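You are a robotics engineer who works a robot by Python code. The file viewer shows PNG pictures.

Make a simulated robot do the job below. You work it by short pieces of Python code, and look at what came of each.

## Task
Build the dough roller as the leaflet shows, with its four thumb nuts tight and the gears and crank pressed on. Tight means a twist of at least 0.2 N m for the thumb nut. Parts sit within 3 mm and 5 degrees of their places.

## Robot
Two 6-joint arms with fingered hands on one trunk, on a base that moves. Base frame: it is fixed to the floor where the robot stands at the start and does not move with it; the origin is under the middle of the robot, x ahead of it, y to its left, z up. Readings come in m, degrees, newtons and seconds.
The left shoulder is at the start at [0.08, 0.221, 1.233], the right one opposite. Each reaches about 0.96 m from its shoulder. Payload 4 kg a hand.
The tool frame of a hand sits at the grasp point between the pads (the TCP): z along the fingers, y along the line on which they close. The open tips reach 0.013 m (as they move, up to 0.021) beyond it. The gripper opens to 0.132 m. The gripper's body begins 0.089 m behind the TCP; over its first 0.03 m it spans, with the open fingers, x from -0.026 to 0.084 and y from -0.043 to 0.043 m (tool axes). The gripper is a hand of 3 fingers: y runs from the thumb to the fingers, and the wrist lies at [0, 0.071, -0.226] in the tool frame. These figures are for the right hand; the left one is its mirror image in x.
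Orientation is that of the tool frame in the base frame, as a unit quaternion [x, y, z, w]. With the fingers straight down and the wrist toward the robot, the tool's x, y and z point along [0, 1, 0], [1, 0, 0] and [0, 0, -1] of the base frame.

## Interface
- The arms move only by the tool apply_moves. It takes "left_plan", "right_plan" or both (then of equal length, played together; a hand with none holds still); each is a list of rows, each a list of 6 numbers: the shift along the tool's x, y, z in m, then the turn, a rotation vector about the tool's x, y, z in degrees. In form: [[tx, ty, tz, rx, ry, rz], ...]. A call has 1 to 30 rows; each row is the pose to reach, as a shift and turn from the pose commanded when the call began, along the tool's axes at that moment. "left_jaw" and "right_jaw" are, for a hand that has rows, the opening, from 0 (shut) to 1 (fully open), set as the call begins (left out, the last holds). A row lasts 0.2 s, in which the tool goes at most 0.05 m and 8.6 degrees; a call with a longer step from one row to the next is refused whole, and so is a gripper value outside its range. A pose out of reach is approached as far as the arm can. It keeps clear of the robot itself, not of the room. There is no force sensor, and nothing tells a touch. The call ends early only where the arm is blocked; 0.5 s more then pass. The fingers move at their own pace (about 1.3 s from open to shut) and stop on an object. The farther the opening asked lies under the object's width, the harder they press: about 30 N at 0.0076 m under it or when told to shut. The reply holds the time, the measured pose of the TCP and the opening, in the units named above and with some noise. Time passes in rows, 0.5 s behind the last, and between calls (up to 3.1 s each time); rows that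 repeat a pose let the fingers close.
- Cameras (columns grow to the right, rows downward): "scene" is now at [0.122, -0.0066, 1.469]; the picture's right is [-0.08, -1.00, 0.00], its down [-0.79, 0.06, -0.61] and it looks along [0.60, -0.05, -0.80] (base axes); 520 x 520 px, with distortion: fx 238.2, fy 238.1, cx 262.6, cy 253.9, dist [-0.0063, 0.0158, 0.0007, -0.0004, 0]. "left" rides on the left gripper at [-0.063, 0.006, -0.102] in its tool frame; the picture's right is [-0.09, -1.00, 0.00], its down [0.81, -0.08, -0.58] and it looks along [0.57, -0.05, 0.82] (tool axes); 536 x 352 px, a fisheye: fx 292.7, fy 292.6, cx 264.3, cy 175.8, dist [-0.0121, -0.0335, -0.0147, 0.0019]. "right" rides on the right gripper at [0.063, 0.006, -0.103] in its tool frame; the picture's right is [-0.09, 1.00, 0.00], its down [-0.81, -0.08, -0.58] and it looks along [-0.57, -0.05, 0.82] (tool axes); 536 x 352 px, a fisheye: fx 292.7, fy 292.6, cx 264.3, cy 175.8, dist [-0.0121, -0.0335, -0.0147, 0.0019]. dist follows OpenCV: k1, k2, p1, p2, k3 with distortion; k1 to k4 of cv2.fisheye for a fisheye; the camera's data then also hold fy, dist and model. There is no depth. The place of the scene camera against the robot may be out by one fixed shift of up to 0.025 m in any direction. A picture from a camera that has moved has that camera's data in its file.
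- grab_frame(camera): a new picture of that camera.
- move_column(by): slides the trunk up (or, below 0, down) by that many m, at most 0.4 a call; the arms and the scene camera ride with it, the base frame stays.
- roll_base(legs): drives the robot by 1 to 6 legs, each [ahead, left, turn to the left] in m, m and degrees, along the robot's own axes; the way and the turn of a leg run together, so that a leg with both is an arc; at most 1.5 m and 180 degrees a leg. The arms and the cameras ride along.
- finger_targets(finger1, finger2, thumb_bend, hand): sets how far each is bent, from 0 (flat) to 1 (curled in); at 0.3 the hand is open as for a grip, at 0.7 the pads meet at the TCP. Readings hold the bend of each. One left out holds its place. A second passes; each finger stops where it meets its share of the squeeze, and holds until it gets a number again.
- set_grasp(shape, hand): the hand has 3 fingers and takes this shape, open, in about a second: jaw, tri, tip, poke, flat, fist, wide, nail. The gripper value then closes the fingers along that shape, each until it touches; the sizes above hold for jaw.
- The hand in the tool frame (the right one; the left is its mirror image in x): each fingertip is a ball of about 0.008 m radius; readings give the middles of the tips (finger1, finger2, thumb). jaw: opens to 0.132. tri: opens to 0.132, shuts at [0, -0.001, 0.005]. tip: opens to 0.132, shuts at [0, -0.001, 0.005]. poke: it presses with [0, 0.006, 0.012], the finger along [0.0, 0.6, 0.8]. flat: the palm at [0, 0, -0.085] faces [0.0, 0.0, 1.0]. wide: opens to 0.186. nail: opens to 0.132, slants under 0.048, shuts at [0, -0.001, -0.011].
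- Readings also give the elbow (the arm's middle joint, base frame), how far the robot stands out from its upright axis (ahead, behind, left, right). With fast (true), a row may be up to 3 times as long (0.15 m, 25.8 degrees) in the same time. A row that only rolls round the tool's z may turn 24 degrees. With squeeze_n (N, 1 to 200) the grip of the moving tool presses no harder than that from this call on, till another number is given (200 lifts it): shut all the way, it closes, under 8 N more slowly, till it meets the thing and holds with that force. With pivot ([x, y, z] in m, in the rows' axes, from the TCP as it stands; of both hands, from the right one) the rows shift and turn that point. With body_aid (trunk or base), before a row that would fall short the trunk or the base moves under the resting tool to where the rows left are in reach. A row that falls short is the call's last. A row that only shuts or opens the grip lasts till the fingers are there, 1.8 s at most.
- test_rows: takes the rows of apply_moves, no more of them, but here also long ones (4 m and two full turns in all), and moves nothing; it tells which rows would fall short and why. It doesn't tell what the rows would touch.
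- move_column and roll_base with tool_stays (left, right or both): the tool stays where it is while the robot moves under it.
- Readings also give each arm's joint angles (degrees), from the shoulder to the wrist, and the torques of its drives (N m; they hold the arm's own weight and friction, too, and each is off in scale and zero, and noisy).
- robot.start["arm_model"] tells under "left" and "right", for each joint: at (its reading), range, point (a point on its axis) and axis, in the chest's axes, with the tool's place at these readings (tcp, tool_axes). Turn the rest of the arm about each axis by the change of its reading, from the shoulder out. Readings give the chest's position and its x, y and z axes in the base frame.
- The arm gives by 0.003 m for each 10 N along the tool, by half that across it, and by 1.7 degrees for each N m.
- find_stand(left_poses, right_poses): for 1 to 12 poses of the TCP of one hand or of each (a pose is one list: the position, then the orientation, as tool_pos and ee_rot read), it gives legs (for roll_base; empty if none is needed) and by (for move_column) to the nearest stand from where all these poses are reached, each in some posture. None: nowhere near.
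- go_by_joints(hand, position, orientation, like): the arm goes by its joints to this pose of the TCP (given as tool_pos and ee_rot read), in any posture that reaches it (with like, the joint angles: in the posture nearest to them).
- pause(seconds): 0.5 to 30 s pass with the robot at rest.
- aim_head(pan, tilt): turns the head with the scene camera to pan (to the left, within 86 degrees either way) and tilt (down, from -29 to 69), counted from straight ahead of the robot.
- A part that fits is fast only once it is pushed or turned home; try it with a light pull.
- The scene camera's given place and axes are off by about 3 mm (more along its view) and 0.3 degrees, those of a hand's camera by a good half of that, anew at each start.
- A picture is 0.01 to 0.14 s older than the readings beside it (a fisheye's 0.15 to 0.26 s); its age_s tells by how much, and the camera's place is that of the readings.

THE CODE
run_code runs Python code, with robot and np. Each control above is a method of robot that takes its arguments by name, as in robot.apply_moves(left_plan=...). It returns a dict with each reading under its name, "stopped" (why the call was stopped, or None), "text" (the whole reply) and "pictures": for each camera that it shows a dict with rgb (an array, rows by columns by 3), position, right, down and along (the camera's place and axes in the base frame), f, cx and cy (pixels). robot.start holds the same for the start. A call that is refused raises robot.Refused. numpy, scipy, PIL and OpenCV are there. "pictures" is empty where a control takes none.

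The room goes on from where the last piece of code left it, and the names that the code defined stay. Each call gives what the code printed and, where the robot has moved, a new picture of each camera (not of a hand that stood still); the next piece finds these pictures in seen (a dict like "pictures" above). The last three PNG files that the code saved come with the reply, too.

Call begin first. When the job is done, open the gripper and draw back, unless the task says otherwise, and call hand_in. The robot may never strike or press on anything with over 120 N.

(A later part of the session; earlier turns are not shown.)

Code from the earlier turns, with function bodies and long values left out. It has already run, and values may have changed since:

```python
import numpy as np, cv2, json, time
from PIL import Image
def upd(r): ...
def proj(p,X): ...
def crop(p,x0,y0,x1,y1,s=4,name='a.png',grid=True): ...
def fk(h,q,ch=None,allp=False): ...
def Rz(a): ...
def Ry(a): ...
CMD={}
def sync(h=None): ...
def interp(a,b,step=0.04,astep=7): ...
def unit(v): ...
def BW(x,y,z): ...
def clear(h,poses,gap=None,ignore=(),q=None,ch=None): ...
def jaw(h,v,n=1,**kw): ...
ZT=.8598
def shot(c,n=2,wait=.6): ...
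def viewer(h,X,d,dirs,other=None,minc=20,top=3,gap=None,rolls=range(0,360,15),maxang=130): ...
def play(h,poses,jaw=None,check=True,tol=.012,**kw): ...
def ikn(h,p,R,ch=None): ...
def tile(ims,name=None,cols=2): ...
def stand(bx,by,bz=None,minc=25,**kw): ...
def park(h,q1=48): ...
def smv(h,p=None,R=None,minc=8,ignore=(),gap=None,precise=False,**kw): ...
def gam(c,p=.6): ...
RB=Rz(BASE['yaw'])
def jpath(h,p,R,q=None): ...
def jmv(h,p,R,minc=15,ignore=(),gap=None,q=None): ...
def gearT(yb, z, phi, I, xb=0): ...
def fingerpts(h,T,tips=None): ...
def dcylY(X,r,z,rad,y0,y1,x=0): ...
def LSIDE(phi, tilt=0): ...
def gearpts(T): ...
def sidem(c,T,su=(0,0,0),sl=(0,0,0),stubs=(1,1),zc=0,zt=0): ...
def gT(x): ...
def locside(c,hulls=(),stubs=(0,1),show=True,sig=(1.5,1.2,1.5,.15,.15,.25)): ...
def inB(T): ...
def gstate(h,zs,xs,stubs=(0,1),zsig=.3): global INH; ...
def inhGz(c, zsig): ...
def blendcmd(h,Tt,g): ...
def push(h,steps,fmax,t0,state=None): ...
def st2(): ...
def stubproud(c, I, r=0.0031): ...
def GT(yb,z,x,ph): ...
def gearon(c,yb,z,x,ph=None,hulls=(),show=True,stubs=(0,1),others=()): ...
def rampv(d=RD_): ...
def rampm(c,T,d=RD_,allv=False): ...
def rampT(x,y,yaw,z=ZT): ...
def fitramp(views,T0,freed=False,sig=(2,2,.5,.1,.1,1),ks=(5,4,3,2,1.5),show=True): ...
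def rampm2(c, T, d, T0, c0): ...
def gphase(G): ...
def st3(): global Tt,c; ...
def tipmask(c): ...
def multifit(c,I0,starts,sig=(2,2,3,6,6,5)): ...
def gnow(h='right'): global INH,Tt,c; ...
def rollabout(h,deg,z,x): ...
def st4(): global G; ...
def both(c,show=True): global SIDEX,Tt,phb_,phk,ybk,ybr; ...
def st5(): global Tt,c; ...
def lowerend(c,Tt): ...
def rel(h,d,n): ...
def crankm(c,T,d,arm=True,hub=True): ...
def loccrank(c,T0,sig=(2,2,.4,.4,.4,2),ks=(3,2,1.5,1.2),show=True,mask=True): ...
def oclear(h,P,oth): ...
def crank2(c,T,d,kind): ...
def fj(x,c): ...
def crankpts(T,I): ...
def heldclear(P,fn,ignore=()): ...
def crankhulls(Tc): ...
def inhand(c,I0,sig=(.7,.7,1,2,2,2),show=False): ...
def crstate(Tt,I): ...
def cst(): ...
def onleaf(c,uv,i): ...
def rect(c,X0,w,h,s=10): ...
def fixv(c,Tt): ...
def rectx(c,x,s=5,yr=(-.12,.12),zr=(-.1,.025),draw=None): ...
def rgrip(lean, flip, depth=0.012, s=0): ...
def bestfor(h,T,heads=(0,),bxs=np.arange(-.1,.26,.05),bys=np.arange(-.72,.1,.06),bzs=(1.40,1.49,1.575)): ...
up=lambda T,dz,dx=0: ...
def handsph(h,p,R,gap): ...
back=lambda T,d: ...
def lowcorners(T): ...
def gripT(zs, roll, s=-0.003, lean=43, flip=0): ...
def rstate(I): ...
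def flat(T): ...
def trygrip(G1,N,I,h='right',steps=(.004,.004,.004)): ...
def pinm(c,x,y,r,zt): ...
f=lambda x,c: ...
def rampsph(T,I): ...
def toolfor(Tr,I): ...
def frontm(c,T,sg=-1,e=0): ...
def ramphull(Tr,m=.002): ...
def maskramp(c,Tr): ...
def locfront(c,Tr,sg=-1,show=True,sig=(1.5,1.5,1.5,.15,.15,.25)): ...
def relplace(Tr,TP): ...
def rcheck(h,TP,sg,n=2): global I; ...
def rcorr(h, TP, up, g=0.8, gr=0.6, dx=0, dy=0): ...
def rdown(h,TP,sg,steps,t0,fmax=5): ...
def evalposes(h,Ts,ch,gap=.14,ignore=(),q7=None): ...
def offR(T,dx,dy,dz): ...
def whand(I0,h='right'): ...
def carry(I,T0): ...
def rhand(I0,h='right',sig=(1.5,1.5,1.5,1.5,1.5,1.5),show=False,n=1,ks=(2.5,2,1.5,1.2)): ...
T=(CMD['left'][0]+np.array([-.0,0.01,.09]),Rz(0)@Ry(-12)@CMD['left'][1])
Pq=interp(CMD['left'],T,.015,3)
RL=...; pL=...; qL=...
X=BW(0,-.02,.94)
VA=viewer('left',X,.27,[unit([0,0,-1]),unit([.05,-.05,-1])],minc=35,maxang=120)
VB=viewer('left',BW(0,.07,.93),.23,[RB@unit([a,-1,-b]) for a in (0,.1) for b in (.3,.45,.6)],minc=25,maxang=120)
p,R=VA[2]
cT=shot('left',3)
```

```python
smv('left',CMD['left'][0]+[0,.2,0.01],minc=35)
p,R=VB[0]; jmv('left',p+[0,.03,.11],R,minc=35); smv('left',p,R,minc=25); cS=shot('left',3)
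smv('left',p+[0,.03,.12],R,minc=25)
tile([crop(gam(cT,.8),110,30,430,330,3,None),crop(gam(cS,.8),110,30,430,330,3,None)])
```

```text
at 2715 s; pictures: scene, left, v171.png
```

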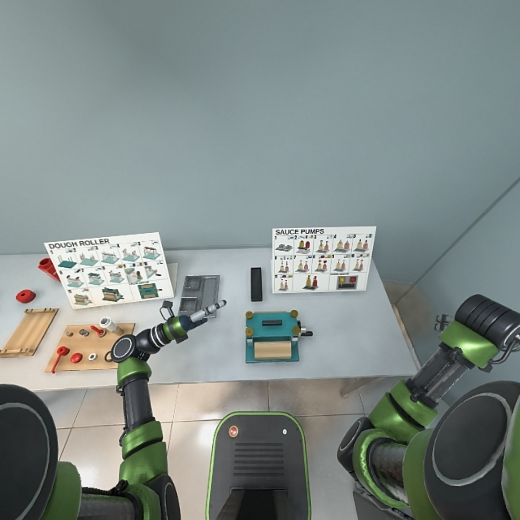

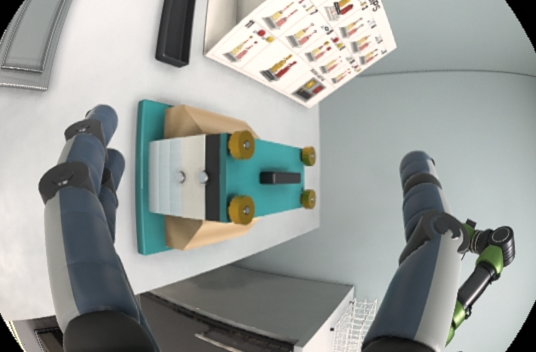

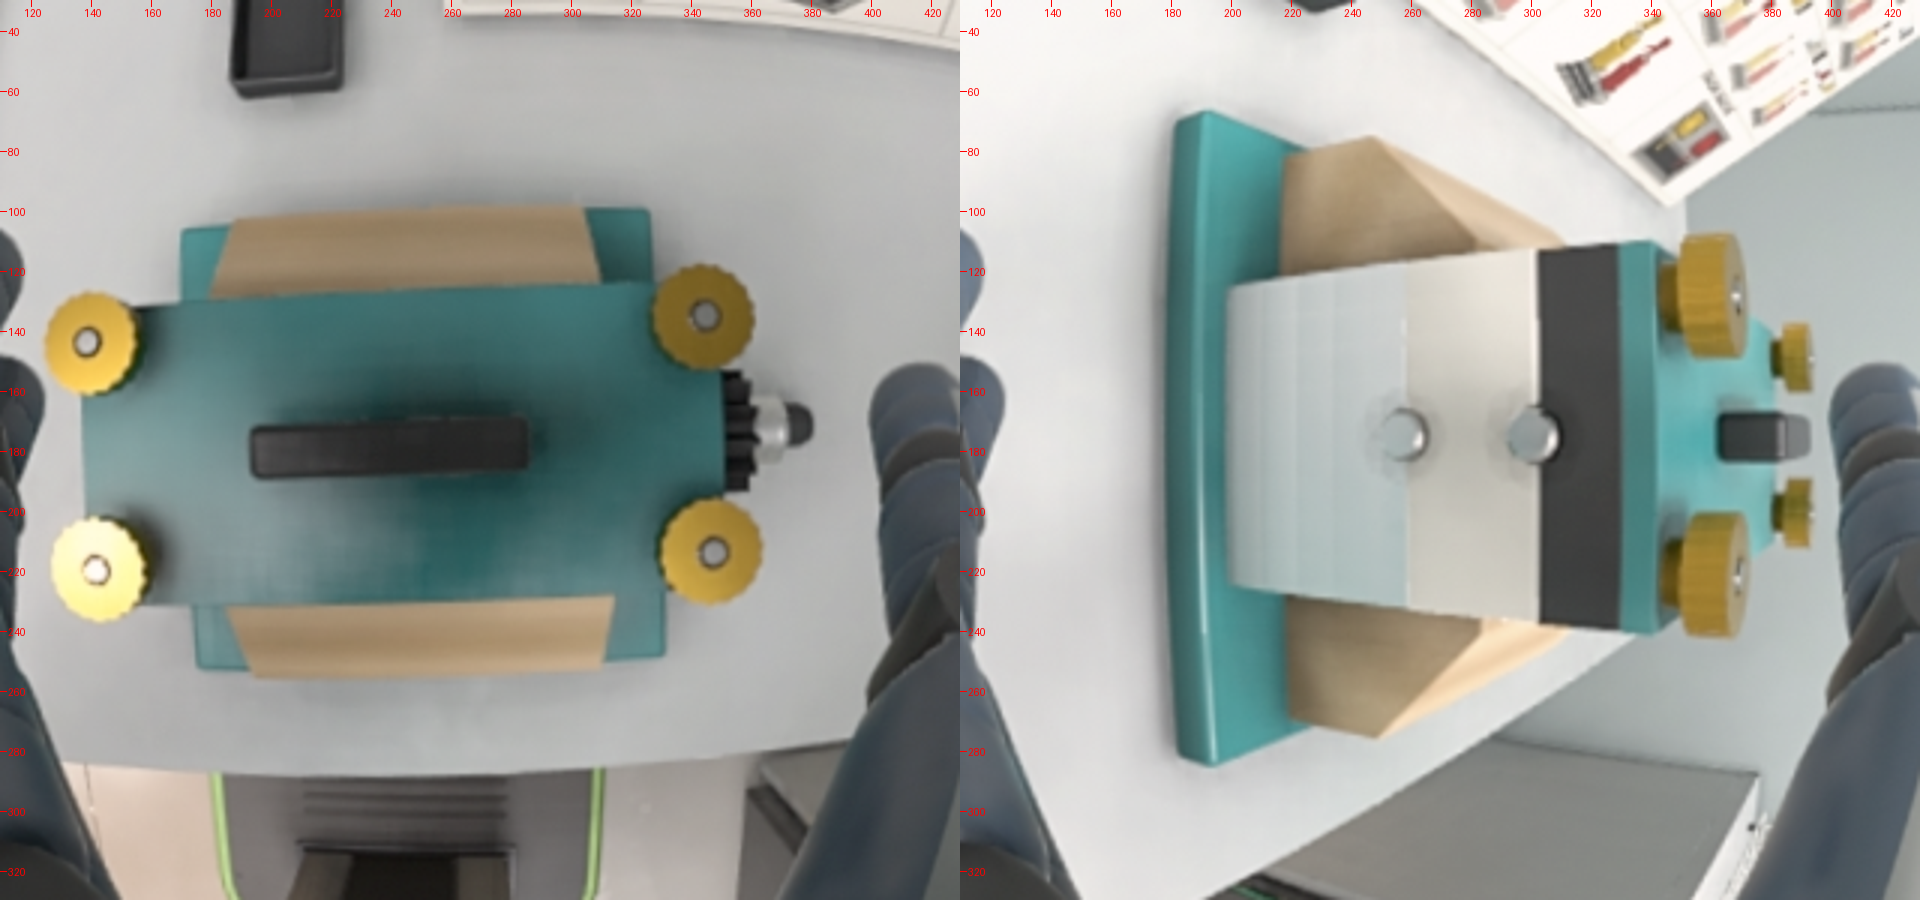

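```python
p,R=park('left',48); jmv('left',p,R,minc=30); jaw('right',1.0)
stand(-.02,-.1,1.575)
s=shot('scene',3); s0=robot.start['pictures']['scene']
def topdown(c,z=ZT+.01,k=.85):
    u,v=np.meshgrid(np.arange(1.0,-1.15,-1e-3/k),np.arange(1.0,.35,-1e-3/k)); P=np.stack([v,u,np.full(u.shape,z)],-1).reshape(-1,3)
    q=proj(c,P).reshape(*u.shape,2).astype(np.float32); return Image.fromarray(cv2.remap(c['rgb'],q[...,0],q[...,1],cv2.INTER_CUBIC))
s0=dict(s0); 
for k_ in s:
    if k_ not in s0 and k_ not in ('fl','mask'): s0[k_]=s[k_]
for k_ in ('position','right','down','along'): s0[k_]=np.array(s0[k_],float)
tile([topdown(s0),topdown(s)],cols=1)
```

```text
ride [(202, 'pumpR'), (184, 'nut3')]
base [-0.0212, -0.0954, 0.0] [-0.0168, -0.097, 1.5752] [1.0, -0.0003, -0.0018] [0.508, 0.29, 0.516, 0.631]
at 2723 s; pictures: scene, right, left, v172.png
```

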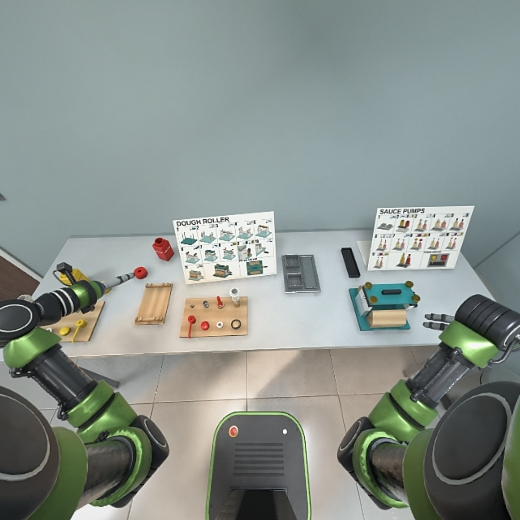

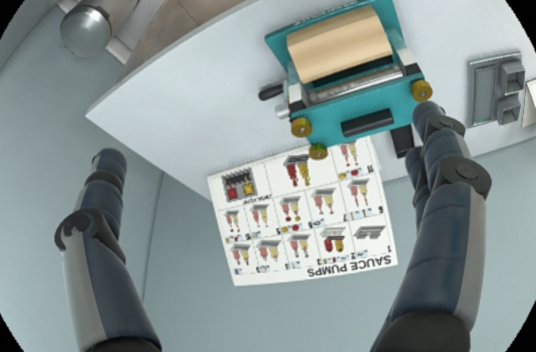

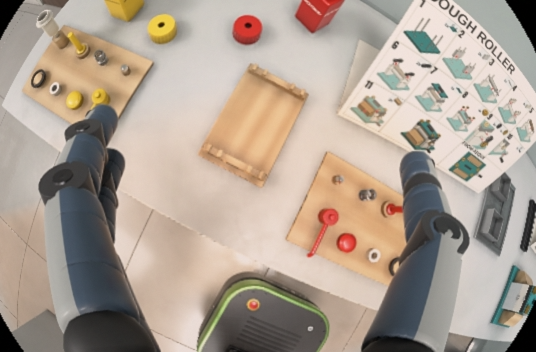

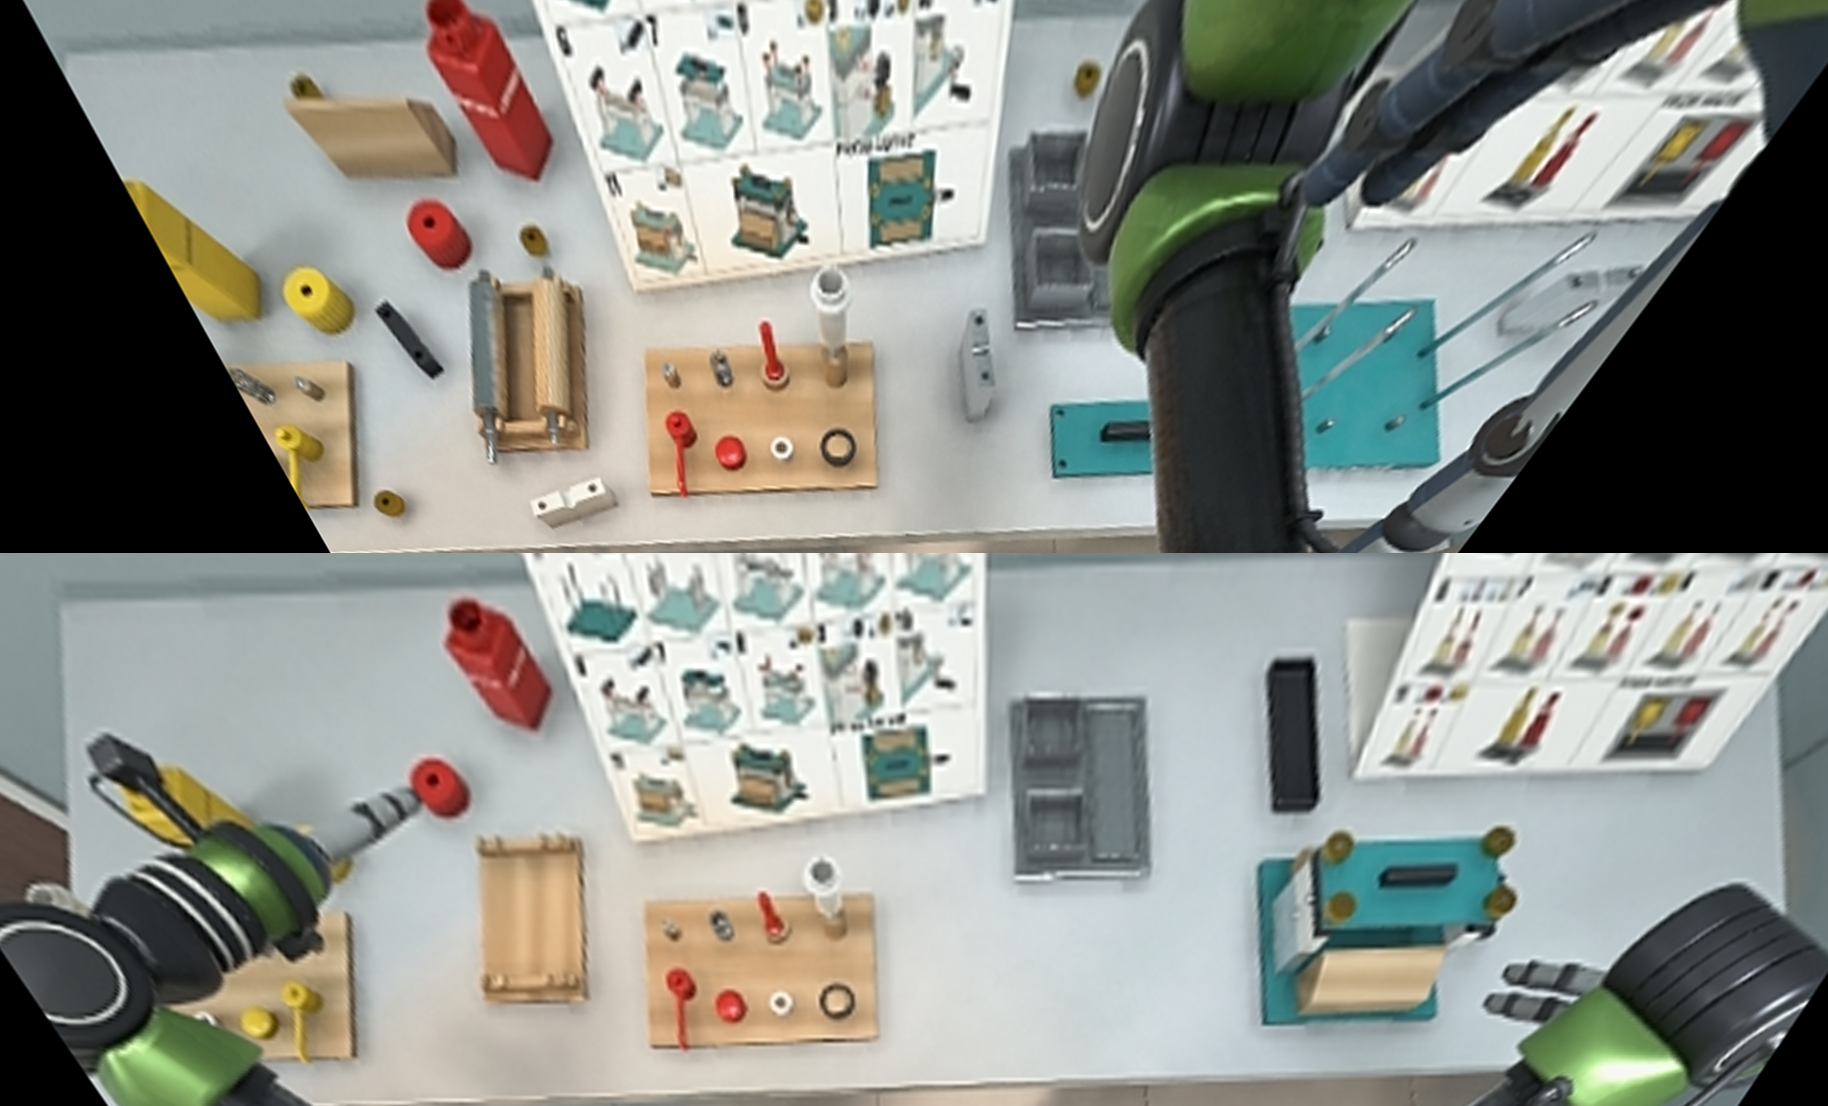

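Request:
hand_in()

```text
Handed in.
```

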